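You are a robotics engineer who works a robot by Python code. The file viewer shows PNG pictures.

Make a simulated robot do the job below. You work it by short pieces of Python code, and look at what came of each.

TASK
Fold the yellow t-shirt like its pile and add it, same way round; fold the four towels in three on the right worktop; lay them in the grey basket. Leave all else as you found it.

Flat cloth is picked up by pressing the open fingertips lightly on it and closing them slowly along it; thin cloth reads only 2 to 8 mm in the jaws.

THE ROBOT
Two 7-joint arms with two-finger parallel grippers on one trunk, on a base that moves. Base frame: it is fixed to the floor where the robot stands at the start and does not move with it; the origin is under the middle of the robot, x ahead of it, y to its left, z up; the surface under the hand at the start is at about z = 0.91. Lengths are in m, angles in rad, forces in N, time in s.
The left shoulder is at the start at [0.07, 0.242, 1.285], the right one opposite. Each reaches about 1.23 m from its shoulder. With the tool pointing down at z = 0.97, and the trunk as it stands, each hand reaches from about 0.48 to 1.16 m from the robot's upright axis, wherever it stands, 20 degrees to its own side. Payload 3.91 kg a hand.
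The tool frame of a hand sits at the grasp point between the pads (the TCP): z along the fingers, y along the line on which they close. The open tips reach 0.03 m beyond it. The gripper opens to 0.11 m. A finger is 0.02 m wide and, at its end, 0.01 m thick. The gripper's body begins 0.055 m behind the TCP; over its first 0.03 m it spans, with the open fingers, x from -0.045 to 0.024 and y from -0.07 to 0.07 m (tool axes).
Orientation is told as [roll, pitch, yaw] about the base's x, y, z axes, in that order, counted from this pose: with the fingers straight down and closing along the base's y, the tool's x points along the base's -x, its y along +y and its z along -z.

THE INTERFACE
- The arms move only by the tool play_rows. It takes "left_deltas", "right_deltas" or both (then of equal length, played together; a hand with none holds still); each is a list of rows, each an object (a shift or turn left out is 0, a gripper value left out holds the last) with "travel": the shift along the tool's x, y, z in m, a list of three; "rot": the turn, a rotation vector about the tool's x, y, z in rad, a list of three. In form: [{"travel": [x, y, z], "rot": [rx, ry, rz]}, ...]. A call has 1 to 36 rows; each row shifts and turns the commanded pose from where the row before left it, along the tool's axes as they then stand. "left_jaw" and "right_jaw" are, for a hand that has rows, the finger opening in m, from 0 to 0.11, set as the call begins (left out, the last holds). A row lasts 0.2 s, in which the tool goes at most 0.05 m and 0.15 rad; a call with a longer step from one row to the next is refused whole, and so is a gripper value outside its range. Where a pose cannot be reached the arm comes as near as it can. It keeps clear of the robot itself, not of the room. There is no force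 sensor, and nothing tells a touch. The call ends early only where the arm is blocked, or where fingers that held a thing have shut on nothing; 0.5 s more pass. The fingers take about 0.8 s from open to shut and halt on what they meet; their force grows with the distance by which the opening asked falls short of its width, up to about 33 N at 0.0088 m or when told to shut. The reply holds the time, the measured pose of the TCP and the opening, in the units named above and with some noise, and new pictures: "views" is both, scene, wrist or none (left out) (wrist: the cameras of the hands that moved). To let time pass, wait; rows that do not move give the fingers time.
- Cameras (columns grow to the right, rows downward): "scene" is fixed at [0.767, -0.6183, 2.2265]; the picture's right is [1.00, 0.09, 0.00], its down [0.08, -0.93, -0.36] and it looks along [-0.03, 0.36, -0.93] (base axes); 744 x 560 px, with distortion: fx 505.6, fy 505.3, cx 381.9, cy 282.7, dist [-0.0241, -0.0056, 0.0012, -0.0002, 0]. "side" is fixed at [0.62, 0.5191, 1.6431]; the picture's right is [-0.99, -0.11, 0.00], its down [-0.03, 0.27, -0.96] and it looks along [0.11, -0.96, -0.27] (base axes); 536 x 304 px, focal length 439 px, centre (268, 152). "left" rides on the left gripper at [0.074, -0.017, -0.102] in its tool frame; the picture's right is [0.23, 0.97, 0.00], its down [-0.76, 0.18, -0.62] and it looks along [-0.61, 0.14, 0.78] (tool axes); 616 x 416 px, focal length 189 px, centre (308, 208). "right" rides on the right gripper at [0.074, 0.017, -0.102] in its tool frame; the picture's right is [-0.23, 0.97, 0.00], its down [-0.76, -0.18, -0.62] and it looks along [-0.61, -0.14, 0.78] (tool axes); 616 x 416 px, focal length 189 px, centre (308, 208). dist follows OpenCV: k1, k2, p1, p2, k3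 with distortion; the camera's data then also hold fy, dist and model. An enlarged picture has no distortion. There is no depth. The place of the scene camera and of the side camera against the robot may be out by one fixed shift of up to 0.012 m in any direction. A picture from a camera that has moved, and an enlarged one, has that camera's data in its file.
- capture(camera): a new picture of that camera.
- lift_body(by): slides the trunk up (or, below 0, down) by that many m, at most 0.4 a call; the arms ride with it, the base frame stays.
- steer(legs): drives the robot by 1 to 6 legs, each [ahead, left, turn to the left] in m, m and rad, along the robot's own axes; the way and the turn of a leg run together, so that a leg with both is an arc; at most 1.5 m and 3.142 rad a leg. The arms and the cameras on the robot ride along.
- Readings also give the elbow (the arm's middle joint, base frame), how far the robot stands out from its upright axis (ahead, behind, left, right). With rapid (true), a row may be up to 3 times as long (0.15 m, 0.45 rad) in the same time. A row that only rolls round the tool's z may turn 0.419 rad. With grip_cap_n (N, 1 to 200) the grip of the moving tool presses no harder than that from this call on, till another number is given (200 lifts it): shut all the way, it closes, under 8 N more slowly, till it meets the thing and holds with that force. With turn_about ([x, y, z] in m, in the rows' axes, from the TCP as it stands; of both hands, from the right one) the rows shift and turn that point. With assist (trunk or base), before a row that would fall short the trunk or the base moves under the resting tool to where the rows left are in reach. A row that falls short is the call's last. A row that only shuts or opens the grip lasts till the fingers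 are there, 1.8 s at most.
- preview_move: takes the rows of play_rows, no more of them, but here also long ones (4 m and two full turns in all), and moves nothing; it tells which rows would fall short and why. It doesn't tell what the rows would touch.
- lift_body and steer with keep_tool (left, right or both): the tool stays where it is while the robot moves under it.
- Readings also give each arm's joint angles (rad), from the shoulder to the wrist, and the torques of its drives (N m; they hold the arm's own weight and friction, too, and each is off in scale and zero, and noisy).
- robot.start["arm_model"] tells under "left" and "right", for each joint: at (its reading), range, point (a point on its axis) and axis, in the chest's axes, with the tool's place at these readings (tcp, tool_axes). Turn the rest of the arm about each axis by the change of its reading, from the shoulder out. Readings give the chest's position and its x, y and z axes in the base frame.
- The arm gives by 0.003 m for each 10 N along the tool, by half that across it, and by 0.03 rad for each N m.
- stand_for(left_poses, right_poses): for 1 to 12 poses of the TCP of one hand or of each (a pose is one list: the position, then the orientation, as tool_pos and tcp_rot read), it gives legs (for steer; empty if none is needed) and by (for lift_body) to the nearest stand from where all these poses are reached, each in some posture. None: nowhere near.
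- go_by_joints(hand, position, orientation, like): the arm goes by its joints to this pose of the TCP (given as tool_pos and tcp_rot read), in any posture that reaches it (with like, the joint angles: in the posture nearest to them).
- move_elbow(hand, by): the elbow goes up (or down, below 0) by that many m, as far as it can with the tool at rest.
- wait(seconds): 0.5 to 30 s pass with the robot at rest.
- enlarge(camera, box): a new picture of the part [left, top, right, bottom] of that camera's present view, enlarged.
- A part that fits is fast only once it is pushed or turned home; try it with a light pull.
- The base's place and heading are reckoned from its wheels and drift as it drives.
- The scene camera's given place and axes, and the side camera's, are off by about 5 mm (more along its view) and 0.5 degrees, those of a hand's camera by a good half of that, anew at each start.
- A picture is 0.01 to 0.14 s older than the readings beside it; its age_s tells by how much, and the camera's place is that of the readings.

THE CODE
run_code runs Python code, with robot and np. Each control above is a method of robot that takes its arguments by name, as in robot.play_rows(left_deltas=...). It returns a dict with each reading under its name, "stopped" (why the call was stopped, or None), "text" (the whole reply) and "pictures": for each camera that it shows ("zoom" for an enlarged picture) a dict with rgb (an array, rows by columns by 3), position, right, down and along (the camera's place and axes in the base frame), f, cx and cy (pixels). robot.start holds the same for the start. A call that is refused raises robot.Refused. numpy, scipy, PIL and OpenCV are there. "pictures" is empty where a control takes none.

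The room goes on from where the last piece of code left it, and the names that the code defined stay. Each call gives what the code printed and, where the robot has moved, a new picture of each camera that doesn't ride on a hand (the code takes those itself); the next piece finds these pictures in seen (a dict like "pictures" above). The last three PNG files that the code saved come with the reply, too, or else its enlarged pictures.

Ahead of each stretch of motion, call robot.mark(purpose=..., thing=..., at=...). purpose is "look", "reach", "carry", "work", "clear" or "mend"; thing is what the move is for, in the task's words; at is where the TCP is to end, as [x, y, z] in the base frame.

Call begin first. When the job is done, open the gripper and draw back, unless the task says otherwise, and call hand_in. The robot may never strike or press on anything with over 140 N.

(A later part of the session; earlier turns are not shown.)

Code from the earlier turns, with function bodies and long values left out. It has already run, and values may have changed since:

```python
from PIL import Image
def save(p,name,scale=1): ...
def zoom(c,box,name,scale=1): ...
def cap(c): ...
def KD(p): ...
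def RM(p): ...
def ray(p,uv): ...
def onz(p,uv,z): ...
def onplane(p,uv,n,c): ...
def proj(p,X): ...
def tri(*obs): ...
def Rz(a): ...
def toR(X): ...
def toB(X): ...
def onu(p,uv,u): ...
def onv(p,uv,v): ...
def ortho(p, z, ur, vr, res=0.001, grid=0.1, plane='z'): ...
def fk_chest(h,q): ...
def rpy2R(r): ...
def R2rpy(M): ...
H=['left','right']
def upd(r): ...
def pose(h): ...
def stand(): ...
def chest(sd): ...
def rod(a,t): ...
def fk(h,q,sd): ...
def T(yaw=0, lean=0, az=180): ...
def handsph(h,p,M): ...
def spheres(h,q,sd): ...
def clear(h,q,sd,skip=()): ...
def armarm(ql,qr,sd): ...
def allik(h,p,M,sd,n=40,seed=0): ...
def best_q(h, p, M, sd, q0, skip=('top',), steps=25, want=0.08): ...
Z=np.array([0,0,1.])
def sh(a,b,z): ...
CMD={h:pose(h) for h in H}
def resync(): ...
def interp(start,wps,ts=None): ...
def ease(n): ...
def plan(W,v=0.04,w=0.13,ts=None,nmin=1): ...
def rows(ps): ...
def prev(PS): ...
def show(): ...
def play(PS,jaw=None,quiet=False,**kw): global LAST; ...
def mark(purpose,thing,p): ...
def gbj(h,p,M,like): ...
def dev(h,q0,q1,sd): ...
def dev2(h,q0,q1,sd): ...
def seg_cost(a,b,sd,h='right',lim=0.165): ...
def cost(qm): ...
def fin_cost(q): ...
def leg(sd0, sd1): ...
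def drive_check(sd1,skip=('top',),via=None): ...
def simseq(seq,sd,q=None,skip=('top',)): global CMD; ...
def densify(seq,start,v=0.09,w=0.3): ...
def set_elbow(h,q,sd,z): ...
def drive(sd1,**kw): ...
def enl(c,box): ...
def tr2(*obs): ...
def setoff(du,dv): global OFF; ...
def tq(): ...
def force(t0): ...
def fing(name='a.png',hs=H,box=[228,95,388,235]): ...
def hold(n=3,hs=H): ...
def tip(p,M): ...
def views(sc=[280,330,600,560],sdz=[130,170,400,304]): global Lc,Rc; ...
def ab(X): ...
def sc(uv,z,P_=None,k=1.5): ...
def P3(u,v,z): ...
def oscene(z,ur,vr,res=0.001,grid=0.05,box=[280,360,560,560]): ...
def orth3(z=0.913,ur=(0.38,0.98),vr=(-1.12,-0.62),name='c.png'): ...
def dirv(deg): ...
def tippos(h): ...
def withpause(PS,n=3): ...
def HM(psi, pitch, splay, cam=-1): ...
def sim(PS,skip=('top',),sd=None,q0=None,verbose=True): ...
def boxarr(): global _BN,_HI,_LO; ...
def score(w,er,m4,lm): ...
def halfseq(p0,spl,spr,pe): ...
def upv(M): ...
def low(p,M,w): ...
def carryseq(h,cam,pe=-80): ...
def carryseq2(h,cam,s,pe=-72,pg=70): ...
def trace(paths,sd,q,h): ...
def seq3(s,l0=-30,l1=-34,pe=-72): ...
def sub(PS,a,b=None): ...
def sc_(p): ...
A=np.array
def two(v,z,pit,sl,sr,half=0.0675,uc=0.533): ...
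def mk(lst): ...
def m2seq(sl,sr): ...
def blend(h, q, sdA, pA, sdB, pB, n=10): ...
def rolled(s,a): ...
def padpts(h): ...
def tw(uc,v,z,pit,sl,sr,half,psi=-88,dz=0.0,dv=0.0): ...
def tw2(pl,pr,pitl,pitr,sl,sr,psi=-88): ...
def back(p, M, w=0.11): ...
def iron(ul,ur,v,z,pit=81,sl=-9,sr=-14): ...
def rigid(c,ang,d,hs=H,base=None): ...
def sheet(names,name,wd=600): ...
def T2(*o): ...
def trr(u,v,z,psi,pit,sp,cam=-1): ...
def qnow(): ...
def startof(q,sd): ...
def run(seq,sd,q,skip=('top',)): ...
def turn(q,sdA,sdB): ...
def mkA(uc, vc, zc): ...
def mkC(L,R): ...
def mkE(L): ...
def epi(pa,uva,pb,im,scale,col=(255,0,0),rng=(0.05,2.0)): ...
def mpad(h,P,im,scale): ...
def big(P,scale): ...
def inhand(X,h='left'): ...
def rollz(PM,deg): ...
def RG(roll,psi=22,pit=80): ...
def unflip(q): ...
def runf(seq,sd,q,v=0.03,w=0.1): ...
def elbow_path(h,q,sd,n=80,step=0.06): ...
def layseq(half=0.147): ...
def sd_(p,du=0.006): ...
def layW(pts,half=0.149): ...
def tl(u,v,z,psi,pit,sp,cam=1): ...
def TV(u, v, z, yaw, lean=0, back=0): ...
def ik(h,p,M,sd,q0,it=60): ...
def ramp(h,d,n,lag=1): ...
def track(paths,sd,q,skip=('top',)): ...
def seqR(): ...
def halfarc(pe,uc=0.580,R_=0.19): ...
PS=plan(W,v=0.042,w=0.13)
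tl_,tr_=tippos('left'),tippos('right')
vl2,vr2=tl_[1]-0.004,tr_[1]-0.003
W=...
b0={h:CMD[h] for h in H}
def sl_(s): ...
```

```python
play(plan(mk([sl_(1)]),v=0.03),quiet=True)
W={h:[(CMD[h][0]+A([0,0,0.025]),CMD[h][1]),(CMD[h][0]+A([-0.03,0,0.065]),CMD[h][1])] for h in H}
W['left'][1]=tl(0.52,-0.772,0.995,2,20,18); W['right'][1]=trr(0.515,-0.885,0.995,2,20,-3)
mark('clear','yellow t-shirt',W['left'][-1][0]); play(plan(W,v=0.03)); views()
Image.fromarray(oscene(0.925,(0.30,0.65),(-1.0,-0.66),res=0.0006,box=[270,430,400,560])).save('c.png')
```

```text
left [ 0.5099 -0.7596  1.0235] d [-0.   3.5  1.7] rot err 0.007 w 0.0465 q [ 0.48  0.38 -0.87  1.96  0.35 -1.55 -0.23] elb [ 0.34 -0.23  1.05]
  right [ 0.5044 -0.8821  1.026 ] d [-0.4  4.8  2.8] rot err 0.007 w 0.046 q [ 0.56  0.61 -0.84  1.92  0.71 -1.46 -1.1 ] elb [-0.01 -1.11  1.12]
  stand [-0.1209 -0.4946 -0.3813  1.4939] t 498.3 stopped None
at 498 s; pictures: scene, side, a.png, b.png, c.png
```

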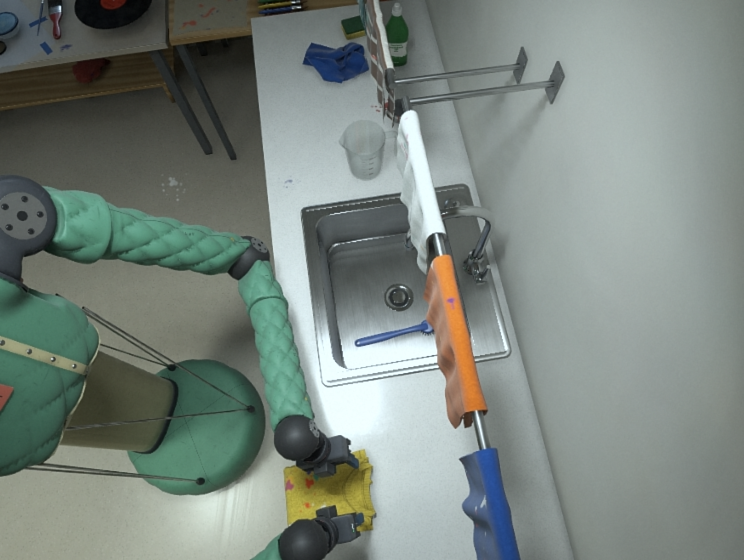

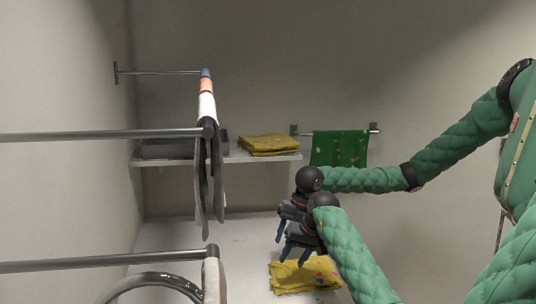

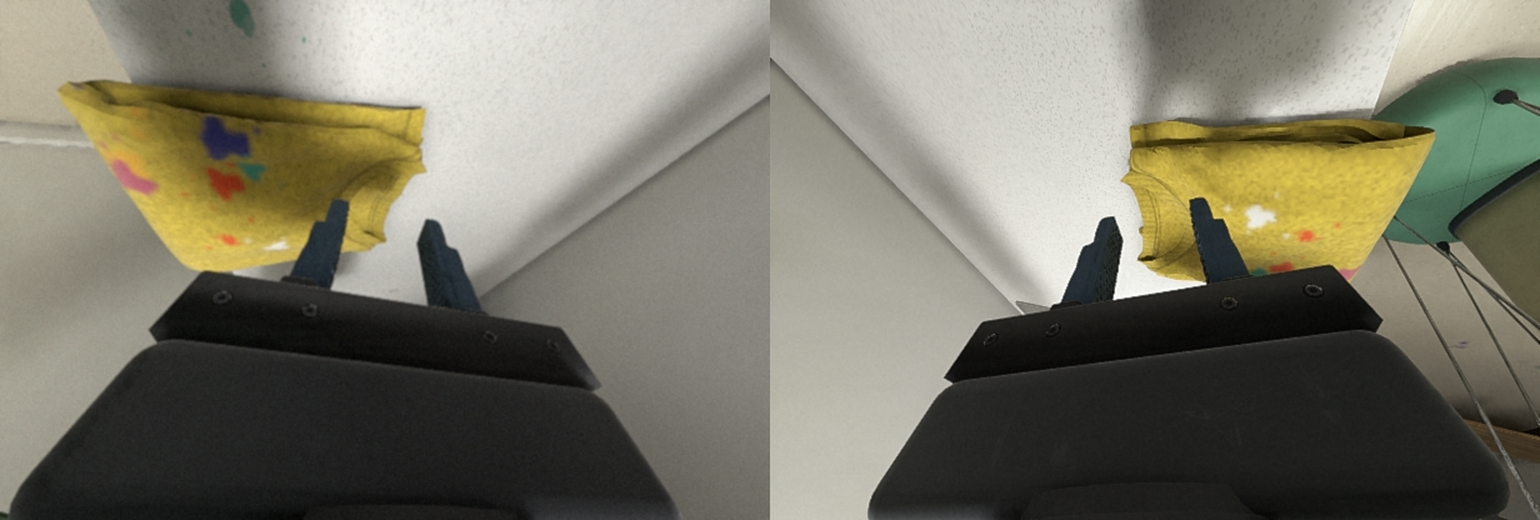

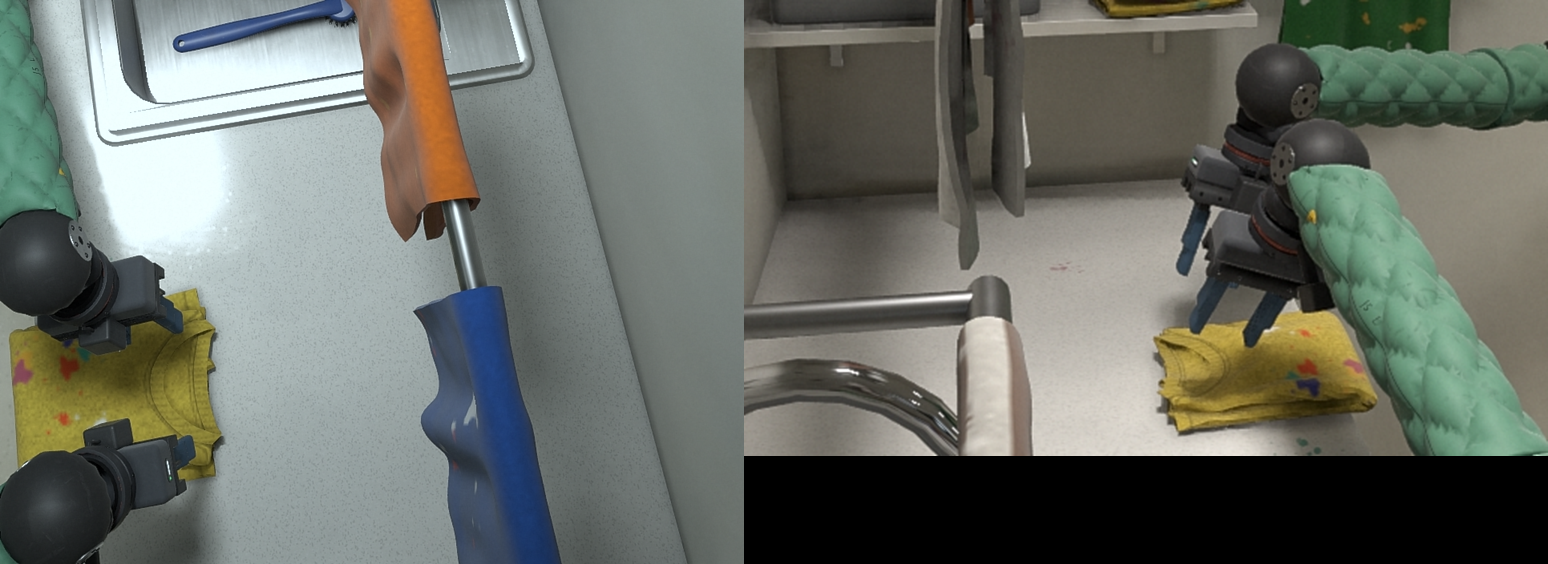

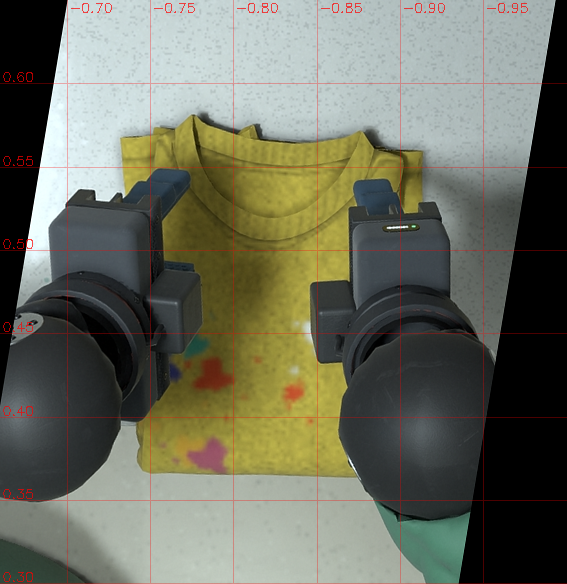

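```python
def pair(c,psi,pit,sl,sr,half=0.061):
    e=dirv(psi+90); c=A(c,float)
    return {'left':tip(c+half*e,HM(psi,pit,sl,1)),'right':tip(c-half*e,HM(psi,pit,sr,-1))}
F0=P3(0.505,-1.122,0); psiP=-79
def layP(sl,sr,F=F0,psi=psiP):
    d=dirv(psi)
    return [pair(F+s*d+z*Z,psi,pit,sl,sr) for s,z,pit in ((0.215,1.47,42),(0.195,1.44,42),(0.155,1.42,44),(0.10,1.385,48),(0.05,1.335,50),(0.026,1.30,50))]
def pick(sl,sr,psi=0):
    return [('toclamp',mk([pair((0.40,-0.822,0.985),psi,40,sl,sr),pair((0.335,-0.822,0.93),psi,62,sl,sr),pair((0.386,-0.822,0.915),psi,66,sl,sr)])),
            ('lift',mk([pair((0.40,-0.822,0.99),psi,58,sl,sr),pair((0.46,-0.83,1.13),psi-5,48,sl,sr)]))]
q=qnow(); s0=stand(); res=[]
for sl0,sr0 in ((8,-12),(0,-18)):
  r1=run(pick(sl0,sr0),s0,q); print(sl0,sr0,r1[:4],r1[4]['left'].round(2),r1[4]['right'].round(2))
  for sd in (A([-0.121,-0.495,-0.83,1.494]),A([-0.13,-0.44,-0.83,1.494]),A([-0.121,-0.495,-0.70,1.494]),A([-0.08,-0.45,-0.9,1.494])):
    for sl,sr in ((-8,-20),(-15,-24)):
      mid=pair((0.46,-0.88,1.25),-25,50,(sl0*2+sl)/3,(sr0*2+sr)/3)
      r2=run([('up',mk([mid]))],s0,r1[4]); q2=turn(r2[4],s0,sd)
      seq=[('over',mk([pair((0.46,-0.97,1.44),-55,48,(sl0+2*sl)/3,(sr0+2*sr)/3),pair((0.50,-1.12,1.52),-72,45,sl,sr),layP(sl,sr)[0]])),('lay',mk(layP(sl,sr)[1:]))]
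      r3=run(seq,sd,q2); print('   ',sd,sl,sr,r2[0],r3[:4],r3[4]['left'].round(2),r3[4]['right'].round(2))
```

```text
8 -12 ((0.075, 'l top 5'), 0.0, 1.89, (0.16, 'l q6 7')) [ 0.59  0.33 -1.09  2.18 -0.12 -1.84 -0.28] [ 0.38  0.84 -0.67  2.26  0.59 -1.07 -0.95]
    [-0.121 -0.495 -0.83   1.494] -8 -20 (0.073, 'arms 1') ((0.006, 'r wallR 9'), 0.0, 1.14, (0.04, 'r q6 4')) [ 0.92  0.48 -0.75  1.79  0.6  -1.31 -1.2 ] [ 0.85  0.3  -0.79  1.9   0.1  -1.69 -0.4 ]
    [-0.121 -0.495 -0.83   1.494] -15 -24 (0.071, 'arms 1') ((0.003, 'r wallR 9'), 0.0, 1.16, (0.03, 'l q6 0')) [ 0.99  0.51 -0.88  1.8   0.5  -1.33 -1.05] [ 0.83  0.31 -0.77  1.92  0.12 -1.62 -0.42]
    [-0.13  -0.44  -0.83   1.494] -8 -20 (0.073, 'arms 1') ((0.006, 'r wallR 9'), 0.0, 0.9, (0.08, 'l q6 0')) [ 0.97  0.4  -0.78  1.65  0.58 -1.27 -1.23] [ 0.88  0.33 -0.77  1.81  0.15 -1.61 -0.42]
    [-0.13  -0.44  -0.83   1.494] -15 -24 (0.071, 'arms 1') ((0.003, 'r wallR 9'), 0.0, 0.92, (0.03, 'l q6 0')) [ 0.99  0.39 -0.83  1.66  0.45 -1.32 -1.14] [ 0.86  0.35 -0.75  1.83  0.18 -1.54 -0.44]
    [-0.121 -0.495 -0.7    1.494] -8 -20 (0.073, 'arms 1') ((0.006, 'r wallR 9'), 0.0, 0.99, (0.09, 'l q6 1')) [ 0.97  0.33 -0.83  1.7   0.59 -1.28 -1.24] [ 0.97  0.58 -0.94  1.98  0.27 -1.69 -0.15]
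    [-0.121 -0.495 -0.7    1.494] -15 -24 (0.071, 'arms 1') ((0.003, 'r wallR 9'), 0.0, 1.02, (0.03, 'l q6 1')) [ 0.99  0.32 -0.88  1.71  0.46 -1.33 -1.15] [ 0.77  0.45 -0.68  2.    0.14 -1.66 -0.38]
    [-0.08  -0.45  -0.9    1.494] -8 -20 (0.073, 'arms 1') ((-0.032, 'l white 3'), 0.0, 1.12, (0.04, 'l q6 0')) [ 1.08  0.59 -1.    1.79  0.64 -1.23 -0.96] [ 0.86  0.33 -0.8   1.89  0.16 -1.63 -0.43]
    [-0.08  -0.45  -0.9    1.494] -15 -24 (0.071, 'arms 1') ((-0.048, 'l white 2'), 0.0, 1.14, (0.04, 'l q6 0')) [ 1.23  0.62 -1.23  1.8   0.58 -1.25 -0.77] [ 0.84  0.34 -0.77  1.91  0.19 -1.56 -0.45]
0 -18 ((0.073, 'l top 1'), 0.0, 1.84, (0.02, 'l q6 7')) [ 0.61  0.27 -1.11  2.13 -0.18 -1.99 -0.3 ] [ 0.34  0.84 -0.6   2.24  0.74 -1.   -1.06]
    [-0.121 -0.495 -0.83   1.494] -8 -20 (0.07, 'arms 1') ((0.004, 'l white 3'), 0.0, 1.14, (0.05, 'l q6 0')) [ 1.09  0.6  -1.02  1.79  0.69 -1.18 -1.02] [ 0.85  0.3  -0.79  1.9   0.1  -1.69 -0.4 ]
    [-0.121 -0.495 -0.83   1.494] -15 -24 (0.068, 'arms 1') ((-0.008, 'l white 3'), 0.0, 1.16, (0.05, 'l q6 0')) [ 1.24  0.63 -1.23  1.8   0.62 -1.19 -0.82] [ 0.83  0.31 -0.76  1.92  0.12 -1.62 -0.42]
    [-0.13  -0.44  -0.83   1.494] -8 -20 (0.07, 'arms 1') ((0.006, 'r wallR 9'), 0.0, 0.9, (0.04, 'l q6 0')) [ 1.08  0.49 -0.96  1.65  0.66 -1.18 -1.1 ] [ 0.88  0.33 -0.77  1.81  0.15 -1.61 -0.43]
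    [-0.13  -0.44  -0.83   1.494] -15 -24 (0.068, 'arms 1') ((0.003, 'r wallR 9'), 0.0, 0.92, (0.05, 'l q6 0')) [ 1.23  0.53 -1.2   1.66  0.61 -1.17 -0.88] [ 0.86  0.35 -0.75  1.83  0.18 -1.54 -0.44]
    [-0.121 -0.495 -0.7    1.494] -8 -20 (0.07, 'arms 1') ((0.006, 'r wallR 9'), 0.0, 0.99, (0.04, 'l q6 0')) [ 1.06  0.4  -0.97  1.7   0.66 -1.21 -1.13] [ 0.87  0.5  -0.8   1.98  0.18 -1.72 -0.28]
    [-0.121 -0.495 -0.7    1.494] -15 -24 (0.068, 'arms 1') ((0.003, 'r wallR 9'), 0.0, 1.02, (0.04, 'l q6 0')) [ 1.22  0.45 -1.21  1.71  0.6  -1.19 -0.9 ] [ 0.77  0.45 -0.68  2.    0.14 -1.66 -0.38]
    [-0.08  -0.45  -0.9    1.494] -8 -20 (0.07, 'arms 1') ((-0.058, 'l white 2'), 0.0, 1.12, (0.07, 'l q6 0')) [ 1.35  0.68 -1.37  1.79  0.73 -1.07 -0.75] [ 0.86  0.33 -0.8   1.89  0.16 -1.63 -0.43]
    [-0.08  -0.45  -0.9    1.494] -15 -24 (0.068, 'arms 1') ((-0.058, 'l white 1'), 0.0, 1.14, (0.07, 'l q6 0')) [ 1.48  0.66 -1.55  1.8   0.66 -1.12 -0.58] [ 0.84  0.34 -0.77  1.91  0.19 -1.56 -0.45]
at 498 s; pictures: none, as the robot has not moved
```

```python
def layP(sl,sr,F=F0,psi=psiP):
    d=dirv(psi)
    return [pair(F+s*d+z*Z,psi,pit,sl,sr) for s,z,pit in ((0.19,1.475,45),(0.18,1.44,45),(0.15,1.415,46),(0.10,1.38,48),(0.05,1.335,50),(0.026,1.30,50))]
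for sl0,sr0 in ((6,-14),):
  r1=run(pick(sl0,sr0),s0,q); print(sl0,sr0,r1[:4])
  for c,psi,pit in (((0.56,-0.82,1.46),-30,55),((0.56,-0.86,1.46),-38,58),((0.58,-0.84,1.46),-35,62)):
   for dh in (-0.33,-0.42):
    sl,sr=-8,-20
    r2=run([('up',mk([pair((0.51,-0.83,1.28),-18,52,2,-16),pair(c,psi,pit,-2,-18)]))],s0,r1[4])
    sd=s0+A([0,0,dh,0]); wd=min(min(clear(h,r2[4][h],s0+(sd-s0)*s).values()) for h in H for s in np.linspace(0,1,6))
    st=startof(r2[4],sd); cm=(st['left'][0]+st['right'][0])/2
    seq=[('over',mk([pair((0.49,-1.19,1.495),-72,50,-6,-20),layP(sl,sr)[0]])),('lay',mk(layP(sl,sr)[1:]))]
    r3=run(seq,sd,r2[4]); print('   ',c,dh,r2[:4],round(wd,3),cm.round(2),'\n        ',r3[:4],r3[4]['left'].round(2),r3[4]['right'].round(2))
```

```text
6 -14 ((0.074, 'l top 1'), 0.0, 1.88, (0.12, 'l q6 7'))
    (0.56, -0.82, 1.46) -0.33 ((0.07, 'arms 4'), 0.0, 2.17, (0.11, 'l q6 4')) 0.058 [ 0.4  -1.01  1.48] 
         ((0.036, 'r wallR 4'), 0.0, 1.14, (0.19, 'l q6 0')) [ 0.96  0.34 -0.82  1.7   0.59 -1.29 -1.24] [ 0.83  0.45 -0.75  1.98  0.14 -1.72 -0.34]
    (0.56, -0.82, 1.46) -0.42 ((0.07, 'arms 4'), 0.0, 2.17, (0.11, 'l q6 4')) 0.058 [ 0.35 -1.05  1.48] 
         ((0.036, 'r wallR 4'), 0.0, 1.23, (0.19, 'l q6 0')) [ 0.92  0.44 -0.76  1.77  0.59 -1.31 -1.22] [ 0.87  0.36 -0.81  1.92  0.13 -1.7  -0.35]
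    (0.56, -0.86, 1.46) -0.33 ((0.07, 'arms 5'), 0.0, 2.11, (0.11, 'l q6 1')) 0.058 [ 0.39 -1.04  1.48] 
         ((0.036, 'r wallR 4'), 0.0, 1.14, (0.19, 'r q6 1')) [ 0.98  0.35 -0.84  1.7   0.6  -1.28 -1.22] [ 0.81  0.44 -0.73  1.98  0.12 -1.72 -0.36]
    (0.56, -0.86, 1.46) -0.42 ((0.07, 'arms 5'), 0.0, 2.11, (0.11, 'l q6 1')) 0.057 [ 0.34 -1.09  1.48] 
         ((0.036, 'r wallR 4'), 0.0, 1.23, (0.2, 'r q6 1')) [ 0.93  0.45 -0.78  1.77  0.6  -1.3  -1.2 ] [ 0.86  0.35 -0.79  1.92  0.12 -1.7  -0.37]
    (0.58, -0.84, 1.46) -0.33 ((0.07, 'arms 5'), 0.0, 2.14, (0.11, 'l q6 1')) 0.066 [ 0.41 -1.03  1.47] 
         ((0.036, 'r wallR 4'), 0.0, 1.14, (0.2, 'r q6 2')) [ 0.99  0.36 -0.86  1.7   0.61 -1.27 -1.21] [ 0.8   0.43 -0.71  1.98  0.11 -1.73 -0.37]
    (0.58, -0.84, 1.46) -0.42 ((0.07, 'arms 5'), 0.0, 2.14, (0.11, 'l q6 1')) 0.065 [ 0.36 -1.08  1.47] 
         ((0.036, 'r wallR 4'), 0.0, 1.23, (0.22, 'r q6 1')) [ 0.95  0.46 -0.8   1.77  0.61 -1.29 -1.19] [ 0.84  0.34 -0.78  1.92  0.11 -1.7  -0.39]
at 498 s; pictures: none, as the robot has not moved
```

```python
W=mk([pair((0.40,-0.825,0.988),0,42,10,-10),pair((0.345,-0.825,0.955),0,58,7,-13),pair((0.335,-0.825,0.922),0,66,6,-14)])
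PS=plan(W,v=0.04,w=0.14); sim(PS); mark('reach','yellow t-shirt',W['left'][-1][0]); play(PS,jaw=0.05)
zl=enl('left',[200,60,420,240]); zr=enl('right',[200,60,420,240]); Image.fromarray(np.hstack([zl['rgb'],zr['rgb']])).save('a.png')
Image.fromarray(oscene(0.922,(0.30,0.62),(-0.96,-0.68),res=0.0005,box=[270,430,400,560])).save('c.png')
Zs=zoom('side',[255,245,350,304],'b.png',2)
```

```text
sim left n 8 err 0.000 [ 0.39  0.29 -1.47  1.91 -0.75 -1.78  0.05] elb [ 0.27 -0.26  1.  ] (0.22, 'q6', 7) [('top*', (0.076, 4)), ('jug', (0.204, 0)), ('orange', (0.253, 0))]
 sim right n 8 err 0.000 [-0.19  0.85 -0.56  2.08  0.17 -0.26 -1.05] elb [-0.32 -1.1   1.12] (0.32, 'q4', 5) [('shelf', (0.122, 0)), ('pile', (0.123, 0)), ('top*', (0.125, 3))]
 arms 0.049
  left [ 0.3084 -0.7574  0.935 ] d [0.7 3.5 0.9] rot err 0.003 w 0.0505 q [ 0.38  0.3  -1.45  1.92 -0.76 -1.77  0.05] elb [ 0.26 -0.25  1.01]
  right [ 0.3081 -0.8905  0.9364] d [-0.3  2.8  2.6] rot err 0.005 w 0.0501 q [-0.18  0.84 -0.57  2.09  0.17 -0.28 -1.05] elb [-0.33 -1.09  1.12]
  stand [-0.121  -0.4945 -0.3813  1.4935] t 501.0 stopped None
at 501 s; pictures: scene, side, a.png, c.png, b.png
```

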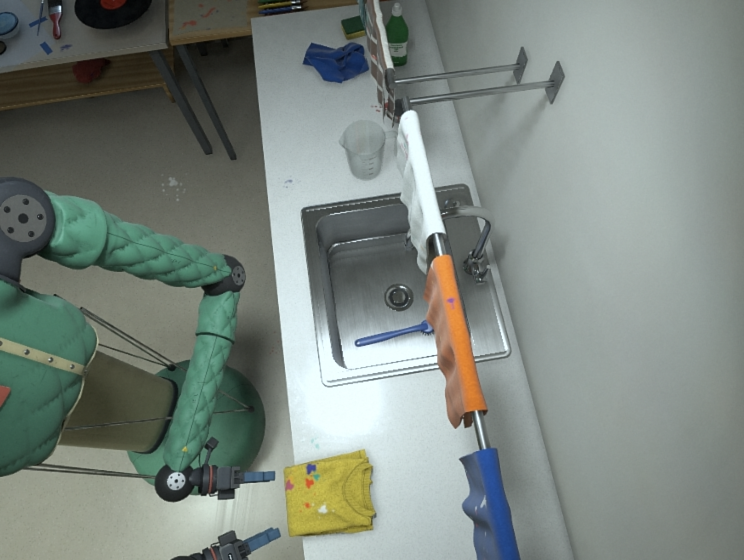

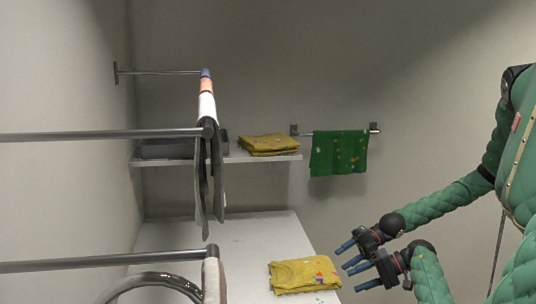

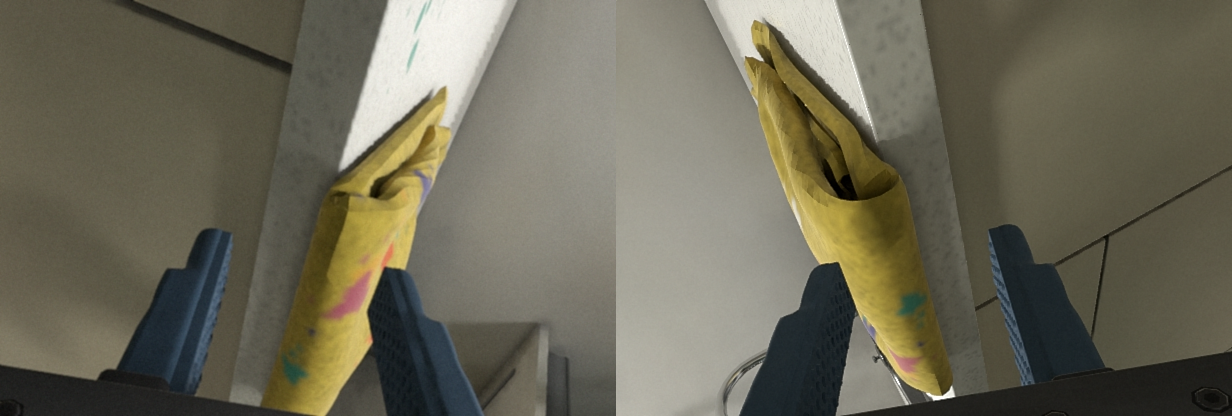

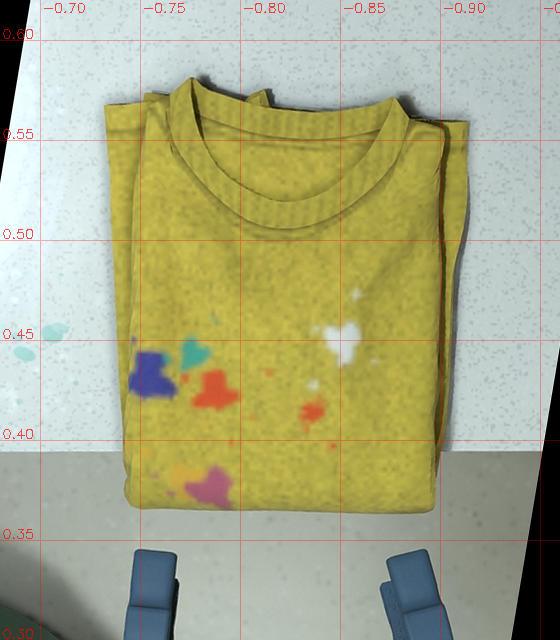

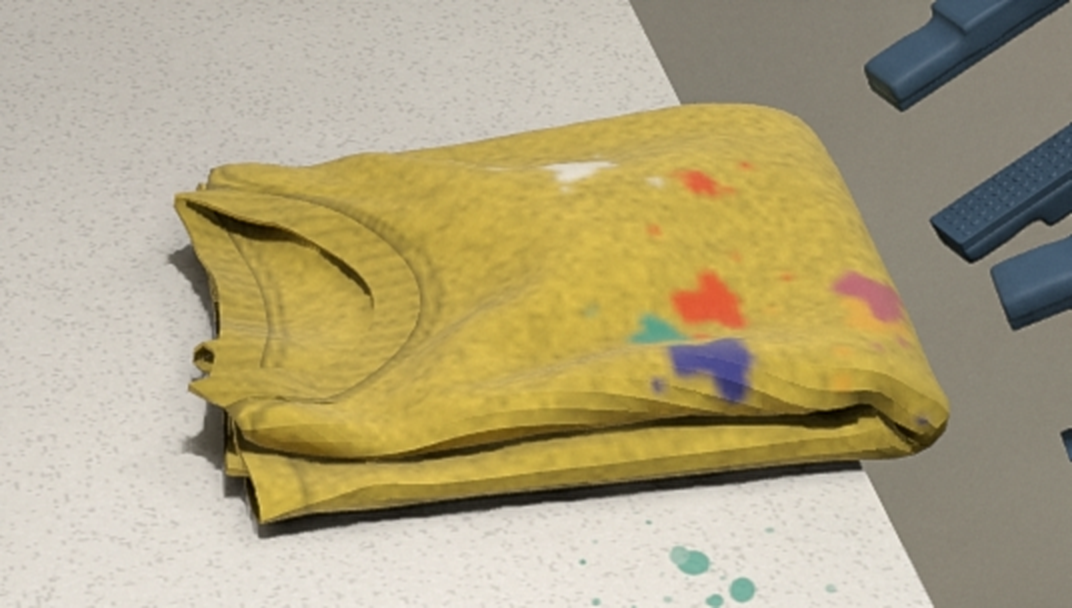

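```python
Ml=HM(0,68,6,1);Mr=HM(0,68,-14); vl,vr=-0.765,-0.884; w=0.06
W={'left':[low(P3(0.350,vl,0.898),Ml,w),low(P3(0.384,vl,0.899),Ml,w),low(P3(0.385,vl,0.904),Ml,w)],
   'right':[low(P3(0.350,vr,0.897),Mr,w),low(P3(0.386,vr,0.898),Mr,w),low(P3(0.387,vr,0.903),Mr,w)]}
PS=plan(W,v=0.02); sim(PS); mark('reach','yellow t-shirt',W['left'][-1][0]); play(PS,jaw=w); fing('a.png',box=[200,60,420,240])
Zs=zoom('side',[285,245,380,304],'b.png',2)
```

```text
sim left n 6 err 0.000 [ 0.43  0.32 -1.42  1.89 -0.73 -1.72  0.04] elb [ 0.3  -0.25  1.02] (0.23, 'q6', 0) [('top*', (0.076, 5)), ('jug', (0.245, 6)), ('shelf', (0.36, 6))]
 sim right n 6 err 0.000 [-0.04  0.8  -0.63  2.02  0.2  -0.27 -1.06] elb [-0.27 -1.1   1.1 ] (0.43, 'q4', 0) [('top*', (0.076, 5)), ('wallR', (0.195, 0)), ('green', (0.237, 6))]
 arms 0.052
  left [ 0.3685 -0.7589  0.9438] d [-0.1  3.   0.8] rot err 0.006 w 0.0595 q [ 0.43  0.34 -1.41  1.9  -0.72 -1.71  0.04] elb [ 0.29 -0.24  1.02]
  right [ 0.3711 -0.8883  0.9443] d [-0.2  3.   2.6] rot err 0.008 w 0.0601 q [-0.03  0.79 -0.64  2.02  0.19 -0.3  -1.06] elb [-0.27 -1.09  1.1 ]
  stand [-0.121  -0.4945 -0.3813  1.4933] t 502.6 stopped None
at 503 s; pictures: scene, side, a.png, b.png
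```

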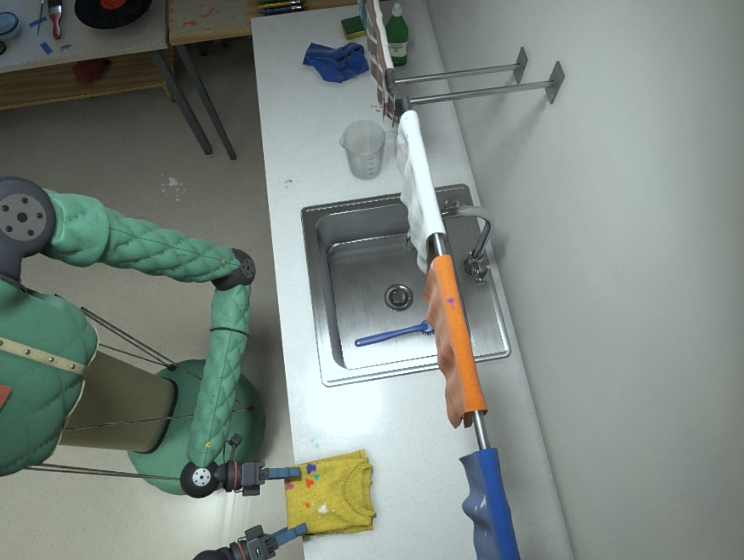

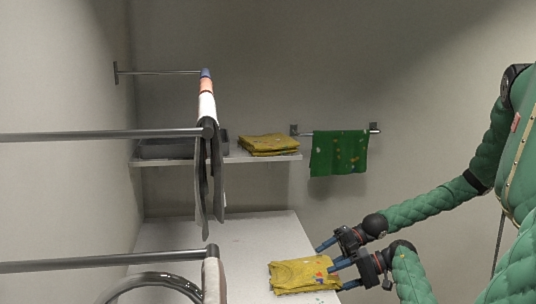

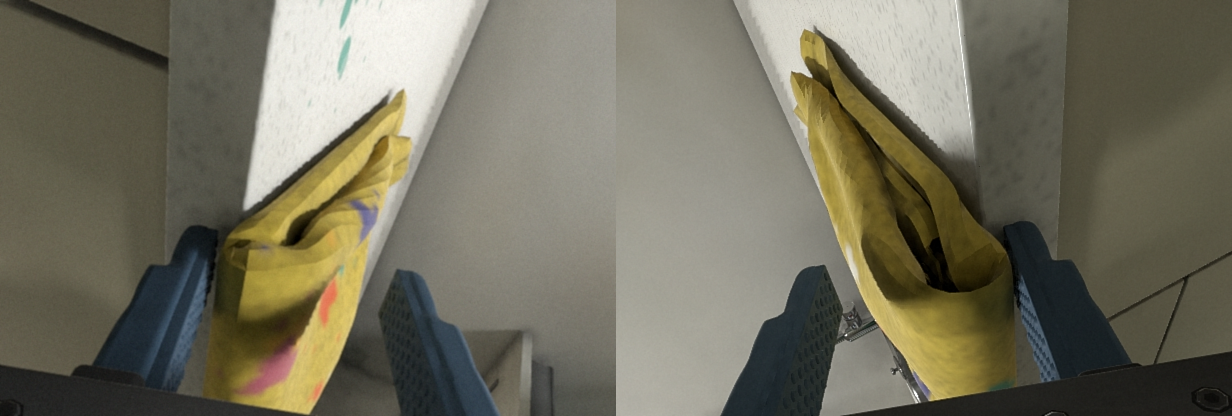

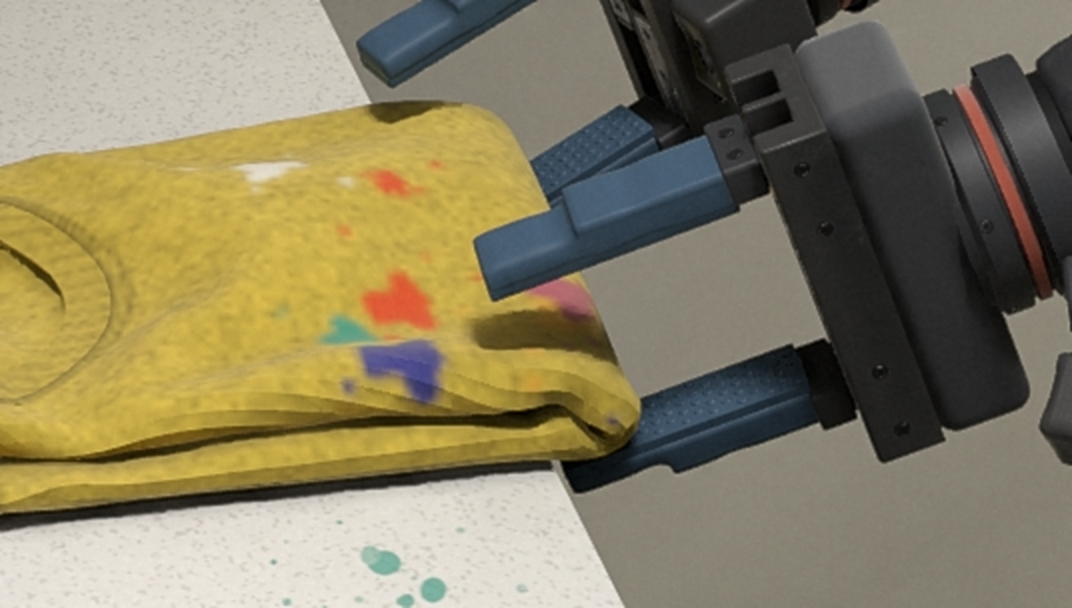

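```python
W={'left':[low(P3(0.386,vl,0.906),Ml,0.045),low(P3(0.386,vl,0.909),Ml,0.028),low(P3(0.387,vl,0.912),Ml,0.012),low(P3(0.387,vl,0.914),Ml,0.008)],
   'right':[low(P3(0.387,vr,0.905),Mr,0.045),low(P3(0.388,vr,0.908),Mr,0.028),low(P3(0.388,vr,0.911),Mr,0.012),low(P3(0.388,vr,0.913),Mr,0.008)]}
mark('carry','yellow t-shirt',P3(0.51,-1.14,1.32)); play({h:[CMD[h]]+W[h] for h in H},jaw=0.0,grip_cap_n=25); fing('a.png',box=[200,60,420,240])
Zs=zoom('side',[265,240,380,304],'b.png',2); print(tippos('left'),tippos('right'))
```

```text
left [ 0.3612 -0.7583  0.9295] d [0.3 3.5 0.6] rot err 0.002 w 0.0189 q [ 0.42  0.33 -1.42  1.88 -0.74 -1.7   0.06] elb [ 0.29 -0.24  1.02]
  right [ 0.3631 -0.8882  0.9305] d [0.6 3.  2.9] rot err 0.004 w 0.0184 q [-0.06  0.79 -0.63  2.    0.18 -0.26 -1.06] elb [-0.28 -1.09  1.1 ]
  stand [-0.121  -0.4945 -0.3813  1.4933] t 504.0 stopped None
[ 0.3885 -0.765   0.9177] [ 0.3895 -0.884   0.9167]
at 505 s; pictures: scene, side, a.png, b.png
```

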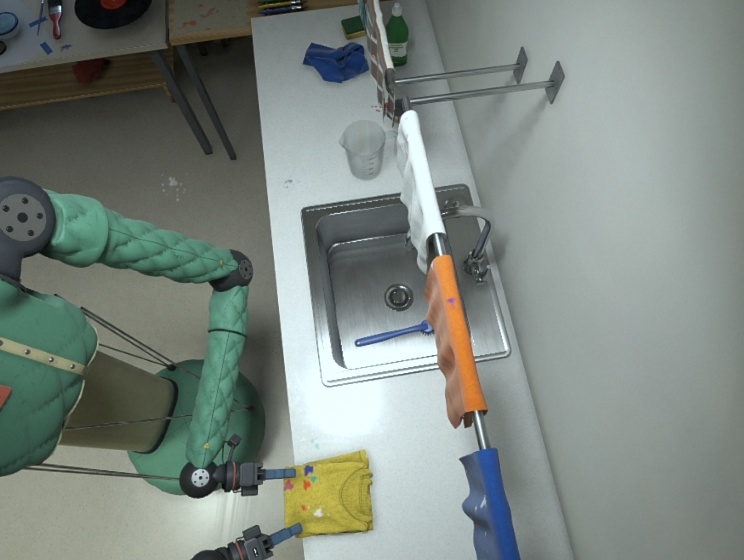

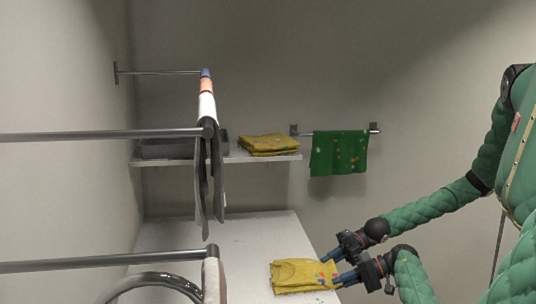

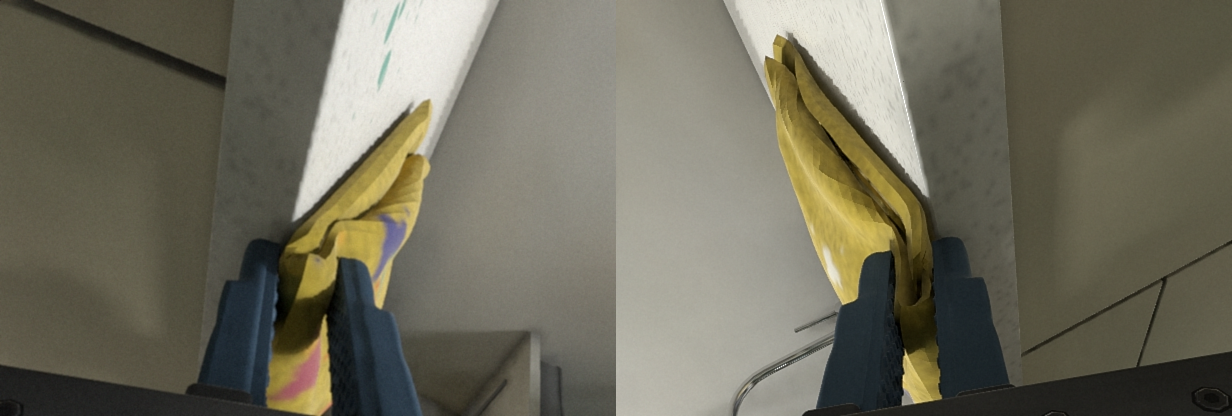

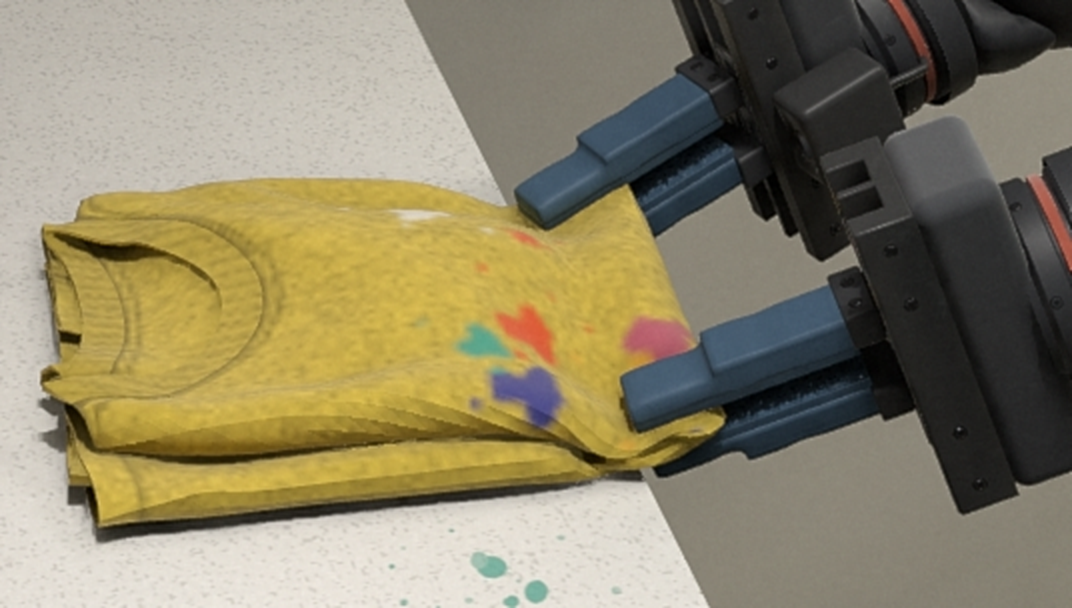

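```python
hf=0.0600
W=mk([pair((0.398,-0.8245,0.965),0,60,6,-14,hf),pair((0.435,-0.8245,1.05),0,52,6,-14,hf),pair((0.485,-0.828,1.17),-6,48,4,-14,hf),pair((0.525,-0.835,1.31),-20,52,1,-16,hf),pair((0.57,-0.85,1.47),-35,58,-2,-17,hf)])
PS=withpause(plan(W,v=0.04,w=0.12),1); sim(PS); play(PS); views(sdz=[180,60,400,220])
```

```text
sim left n 18 err 0.000 [ 1.03  0.3  -0.76  2.11  0.35 -1.79 -0.81] elb [ 0.52 -0.34  1.24] (0.08, 'q6', 9) [('top*', (0.073, 5)), ('blue', (0.132, 18)), ('orange', (0.133, 18))]
 sim right n 18 err 0.000 [ 0.97  0.59 -0.65  2.27  0.49 -1.73 -0.56] elb [ 0.13 -1.16  1.26] (0.2, 'q4', 14) [('green', (0.054, 15)), ('grail', (0.058, 15)), ('top*', (0.078, 0))]
 arms 0.040
  left [ 0.5829 -0.7804  1.487 ] d [-0.   6.7  1.1] rot err 0.006 w 0.0067 q [ 1.04  0.33 -0.76  2.14  0.37 -1.78 -0.78] elb [ 0.52 -0.33  1.25]
  right [ 0.5099 -0.8857  1.4879] d [-0.7  6.6  2.7] rot err 0.003 w 0.0081 q [ 0.98  0.56 -0.65  2.28  0.47 -1.76 -0.57] elb [ 0.13 -1.15  1.26]
  stand [-0.121  -0.4945 -0.3813  1.4941] t 509.7 stopped None
at 510 s; pictures: scene, side, a.png, b.png
```

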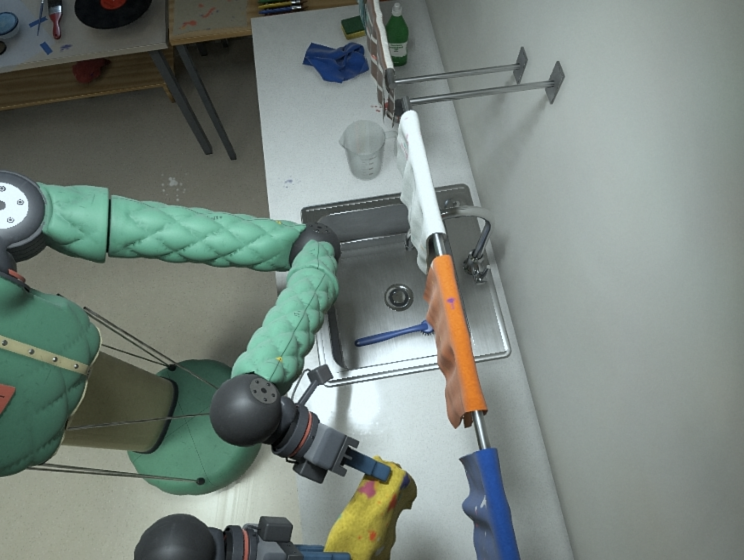

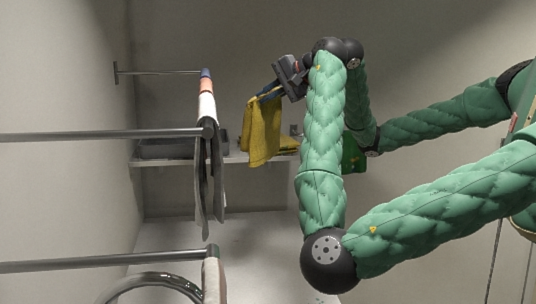

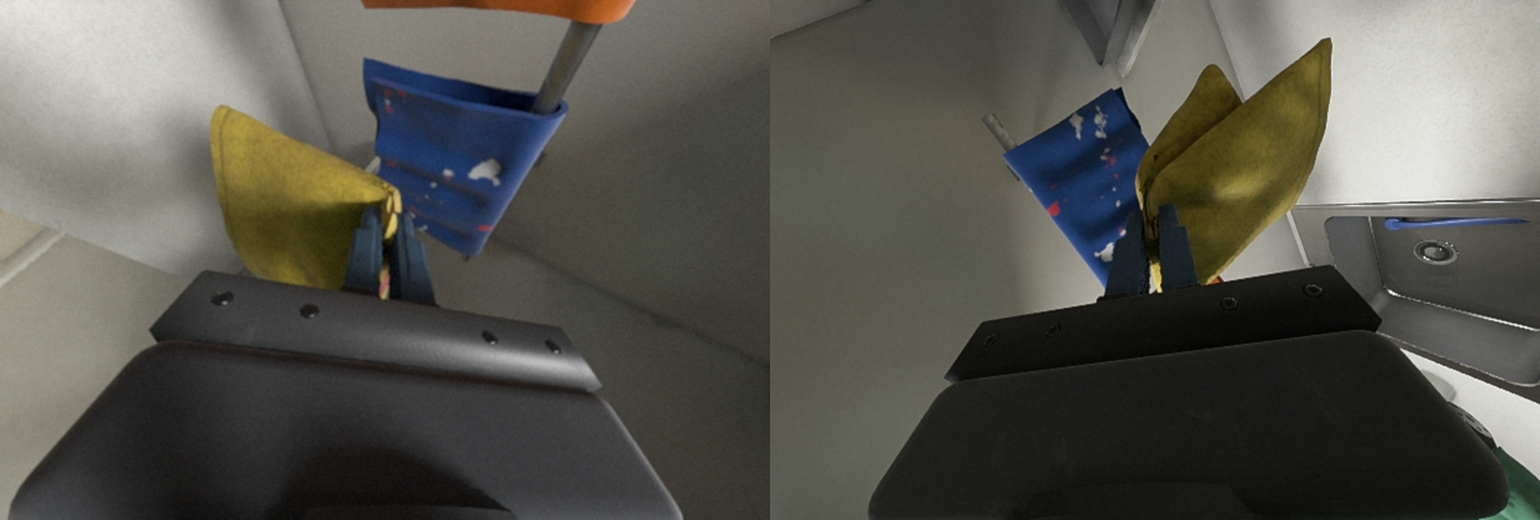

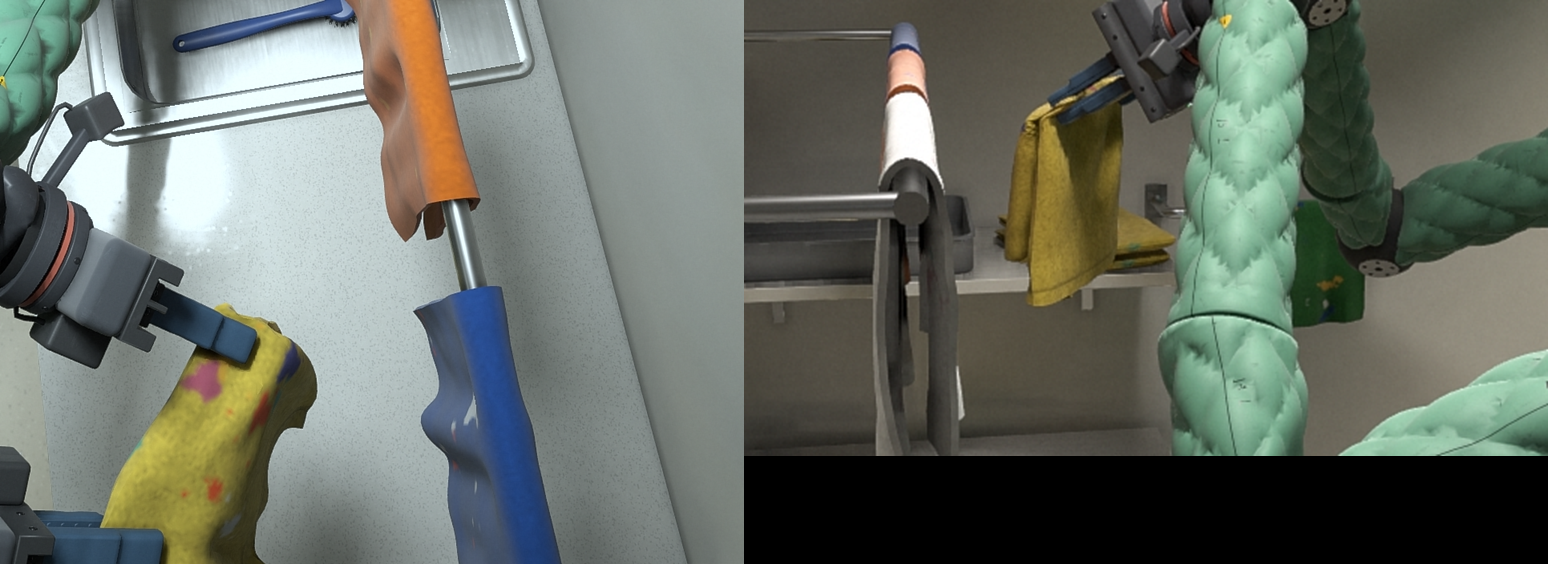

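```python
show()
s0=stand(); q=qnow()
for dv,dh in ((0,-0.38),(0.03,-0.38),(0.05,-0.40)):
    sd=s0+A([0,dv,dh,0]); drive_check(sd)
    st=startof(q,sd); print((st['left'][0]+st['right'][0])/2)
    seq=[('over',mk([pair((0.49,-1.19,1.495),-72,50,-6,-20,hf),layP(-8,-20)[0]])),('lay',mk(layP(-8,-20)[1:]))]
    r3=run(seq,sd,q); print('   ',r3[:4],r3[4]['left'].round(2),r3[4]['right'].round(2))
```

```text
  left [ 0.5829 -0.7804  1.487 ] d [-0.   6.7  1.1] rot err 0.006 w 0.0067 q [ 1.04  0.33 -0.76  2.14  0.37 -1.78 -0.78] elb [ 0.52 -0.33  1.25]
  right [ 0.5099 -0.8857  1.4879] d [-0.7  6.6  2.7] rot err 0.003 w 0.0081 q [ 0.98  0.56 -0.65  2.28  0.47 -1.76 -0.57] elb [ 0.13 -1.15  1.26]
  stand [-0.121  -0.4945 -0.3813  1.4941] t 509.7 stopped None
[(('right', 'grail'), 0.043), (('right', 'green'), 0.049), (('right', 'wallR'), 0.095), (('left', 'white'), 0.12), (('left', 'orange'), 0.12)]
[ 0.3745 -1.0504  1.4899]
    ((0.036, 'r wallR 4'), 0.0, 1.19, (0.22, 'r q6 1')) [ 0.94  0.39 -0.78  1.74  0.59 -1.3  -1.23] [ 0.87  0.42 -0.81  1.94  0.16 -1.7  -0.32]
[(('right', 'grail'), 0.055), (('right', 'green'), 0.057), (('left', 'white'), 0.12), (('left', 'orange'), 0.12), (('right', 'wallR'), 0.121)]
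[ 0.3745 -1.0204  1.4899]
    ((0.036, 'r wallR 4'), 0.0, 1.09, (0.24, 'r q6 0')) [ 0.97  0.35 -0.8   1.67  0.58 -1.28 -1.23] [ 0.87  0.44 -0.79  1.91  0.18 -1.66 -0.35]
[(('right', 'green'), 0.062), (('right', 'grail'), 0.063), (('left', 'white'), 0.12), (('left', 'orange'), 0.12), (('left', 'tap'), 0.131)]
[ 0.3633 -1.0102  1.4899]
    ((0.036, 'r wallR 5'), 0.0, 1.03, (0.25, 'r q6 0')) [ 0.98  0.34 -0.8   1.64  0.57 -1.27 -1.23] [ 0.89  0.43 -0.79  1.87  0.19 -1.63 -0.37]
at 510 s; pictures: none, as the robot has not moved
```

```python
import inspect
print(stand())
show()
```

```text
[-0.121  -0.4945 -0.3813  1.4941]
  left [ 0.5829 -0.7804  1.487 ] d [-0.   6.7  1.1] rot err 0.006 w 0.0067 q [ 1.04  0.33 -0.76  2.14  0.37 -1.78 -0.78] elb [ 0.52 -0.33  1.25]
  right [ 0.5099 -0.8857  1.4879] d [-0.7  6.6  2.7] rot err 0.003 w 0.0081 q [ 0.98  0.56 -0.65  2.28  0.47 -1.76 -0.57] elb [ 0.13 -1.15  1.26]
  stand [-0.121  -0.4945 -0.3813  1.4941] t 509.7 stopped None
at 510 s; pictures: none, as the robot has not moved
```

```python
S=cap('scene'); big(S,'s.png') if False else None
views([200,250,744,560],[0,0,536,304])
drive_check(stand()+A([0,0.03,-0.38,0]))
```

```text
[(('right', 'grail'), 0.055), (('right', 'green'), 0.057), (('left', 'white'), 0.12), (('left', 'orange'), 0.12), (('right', 'wallR'), 0.121)]
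at 510 s; pictures: a.png, b.png
```

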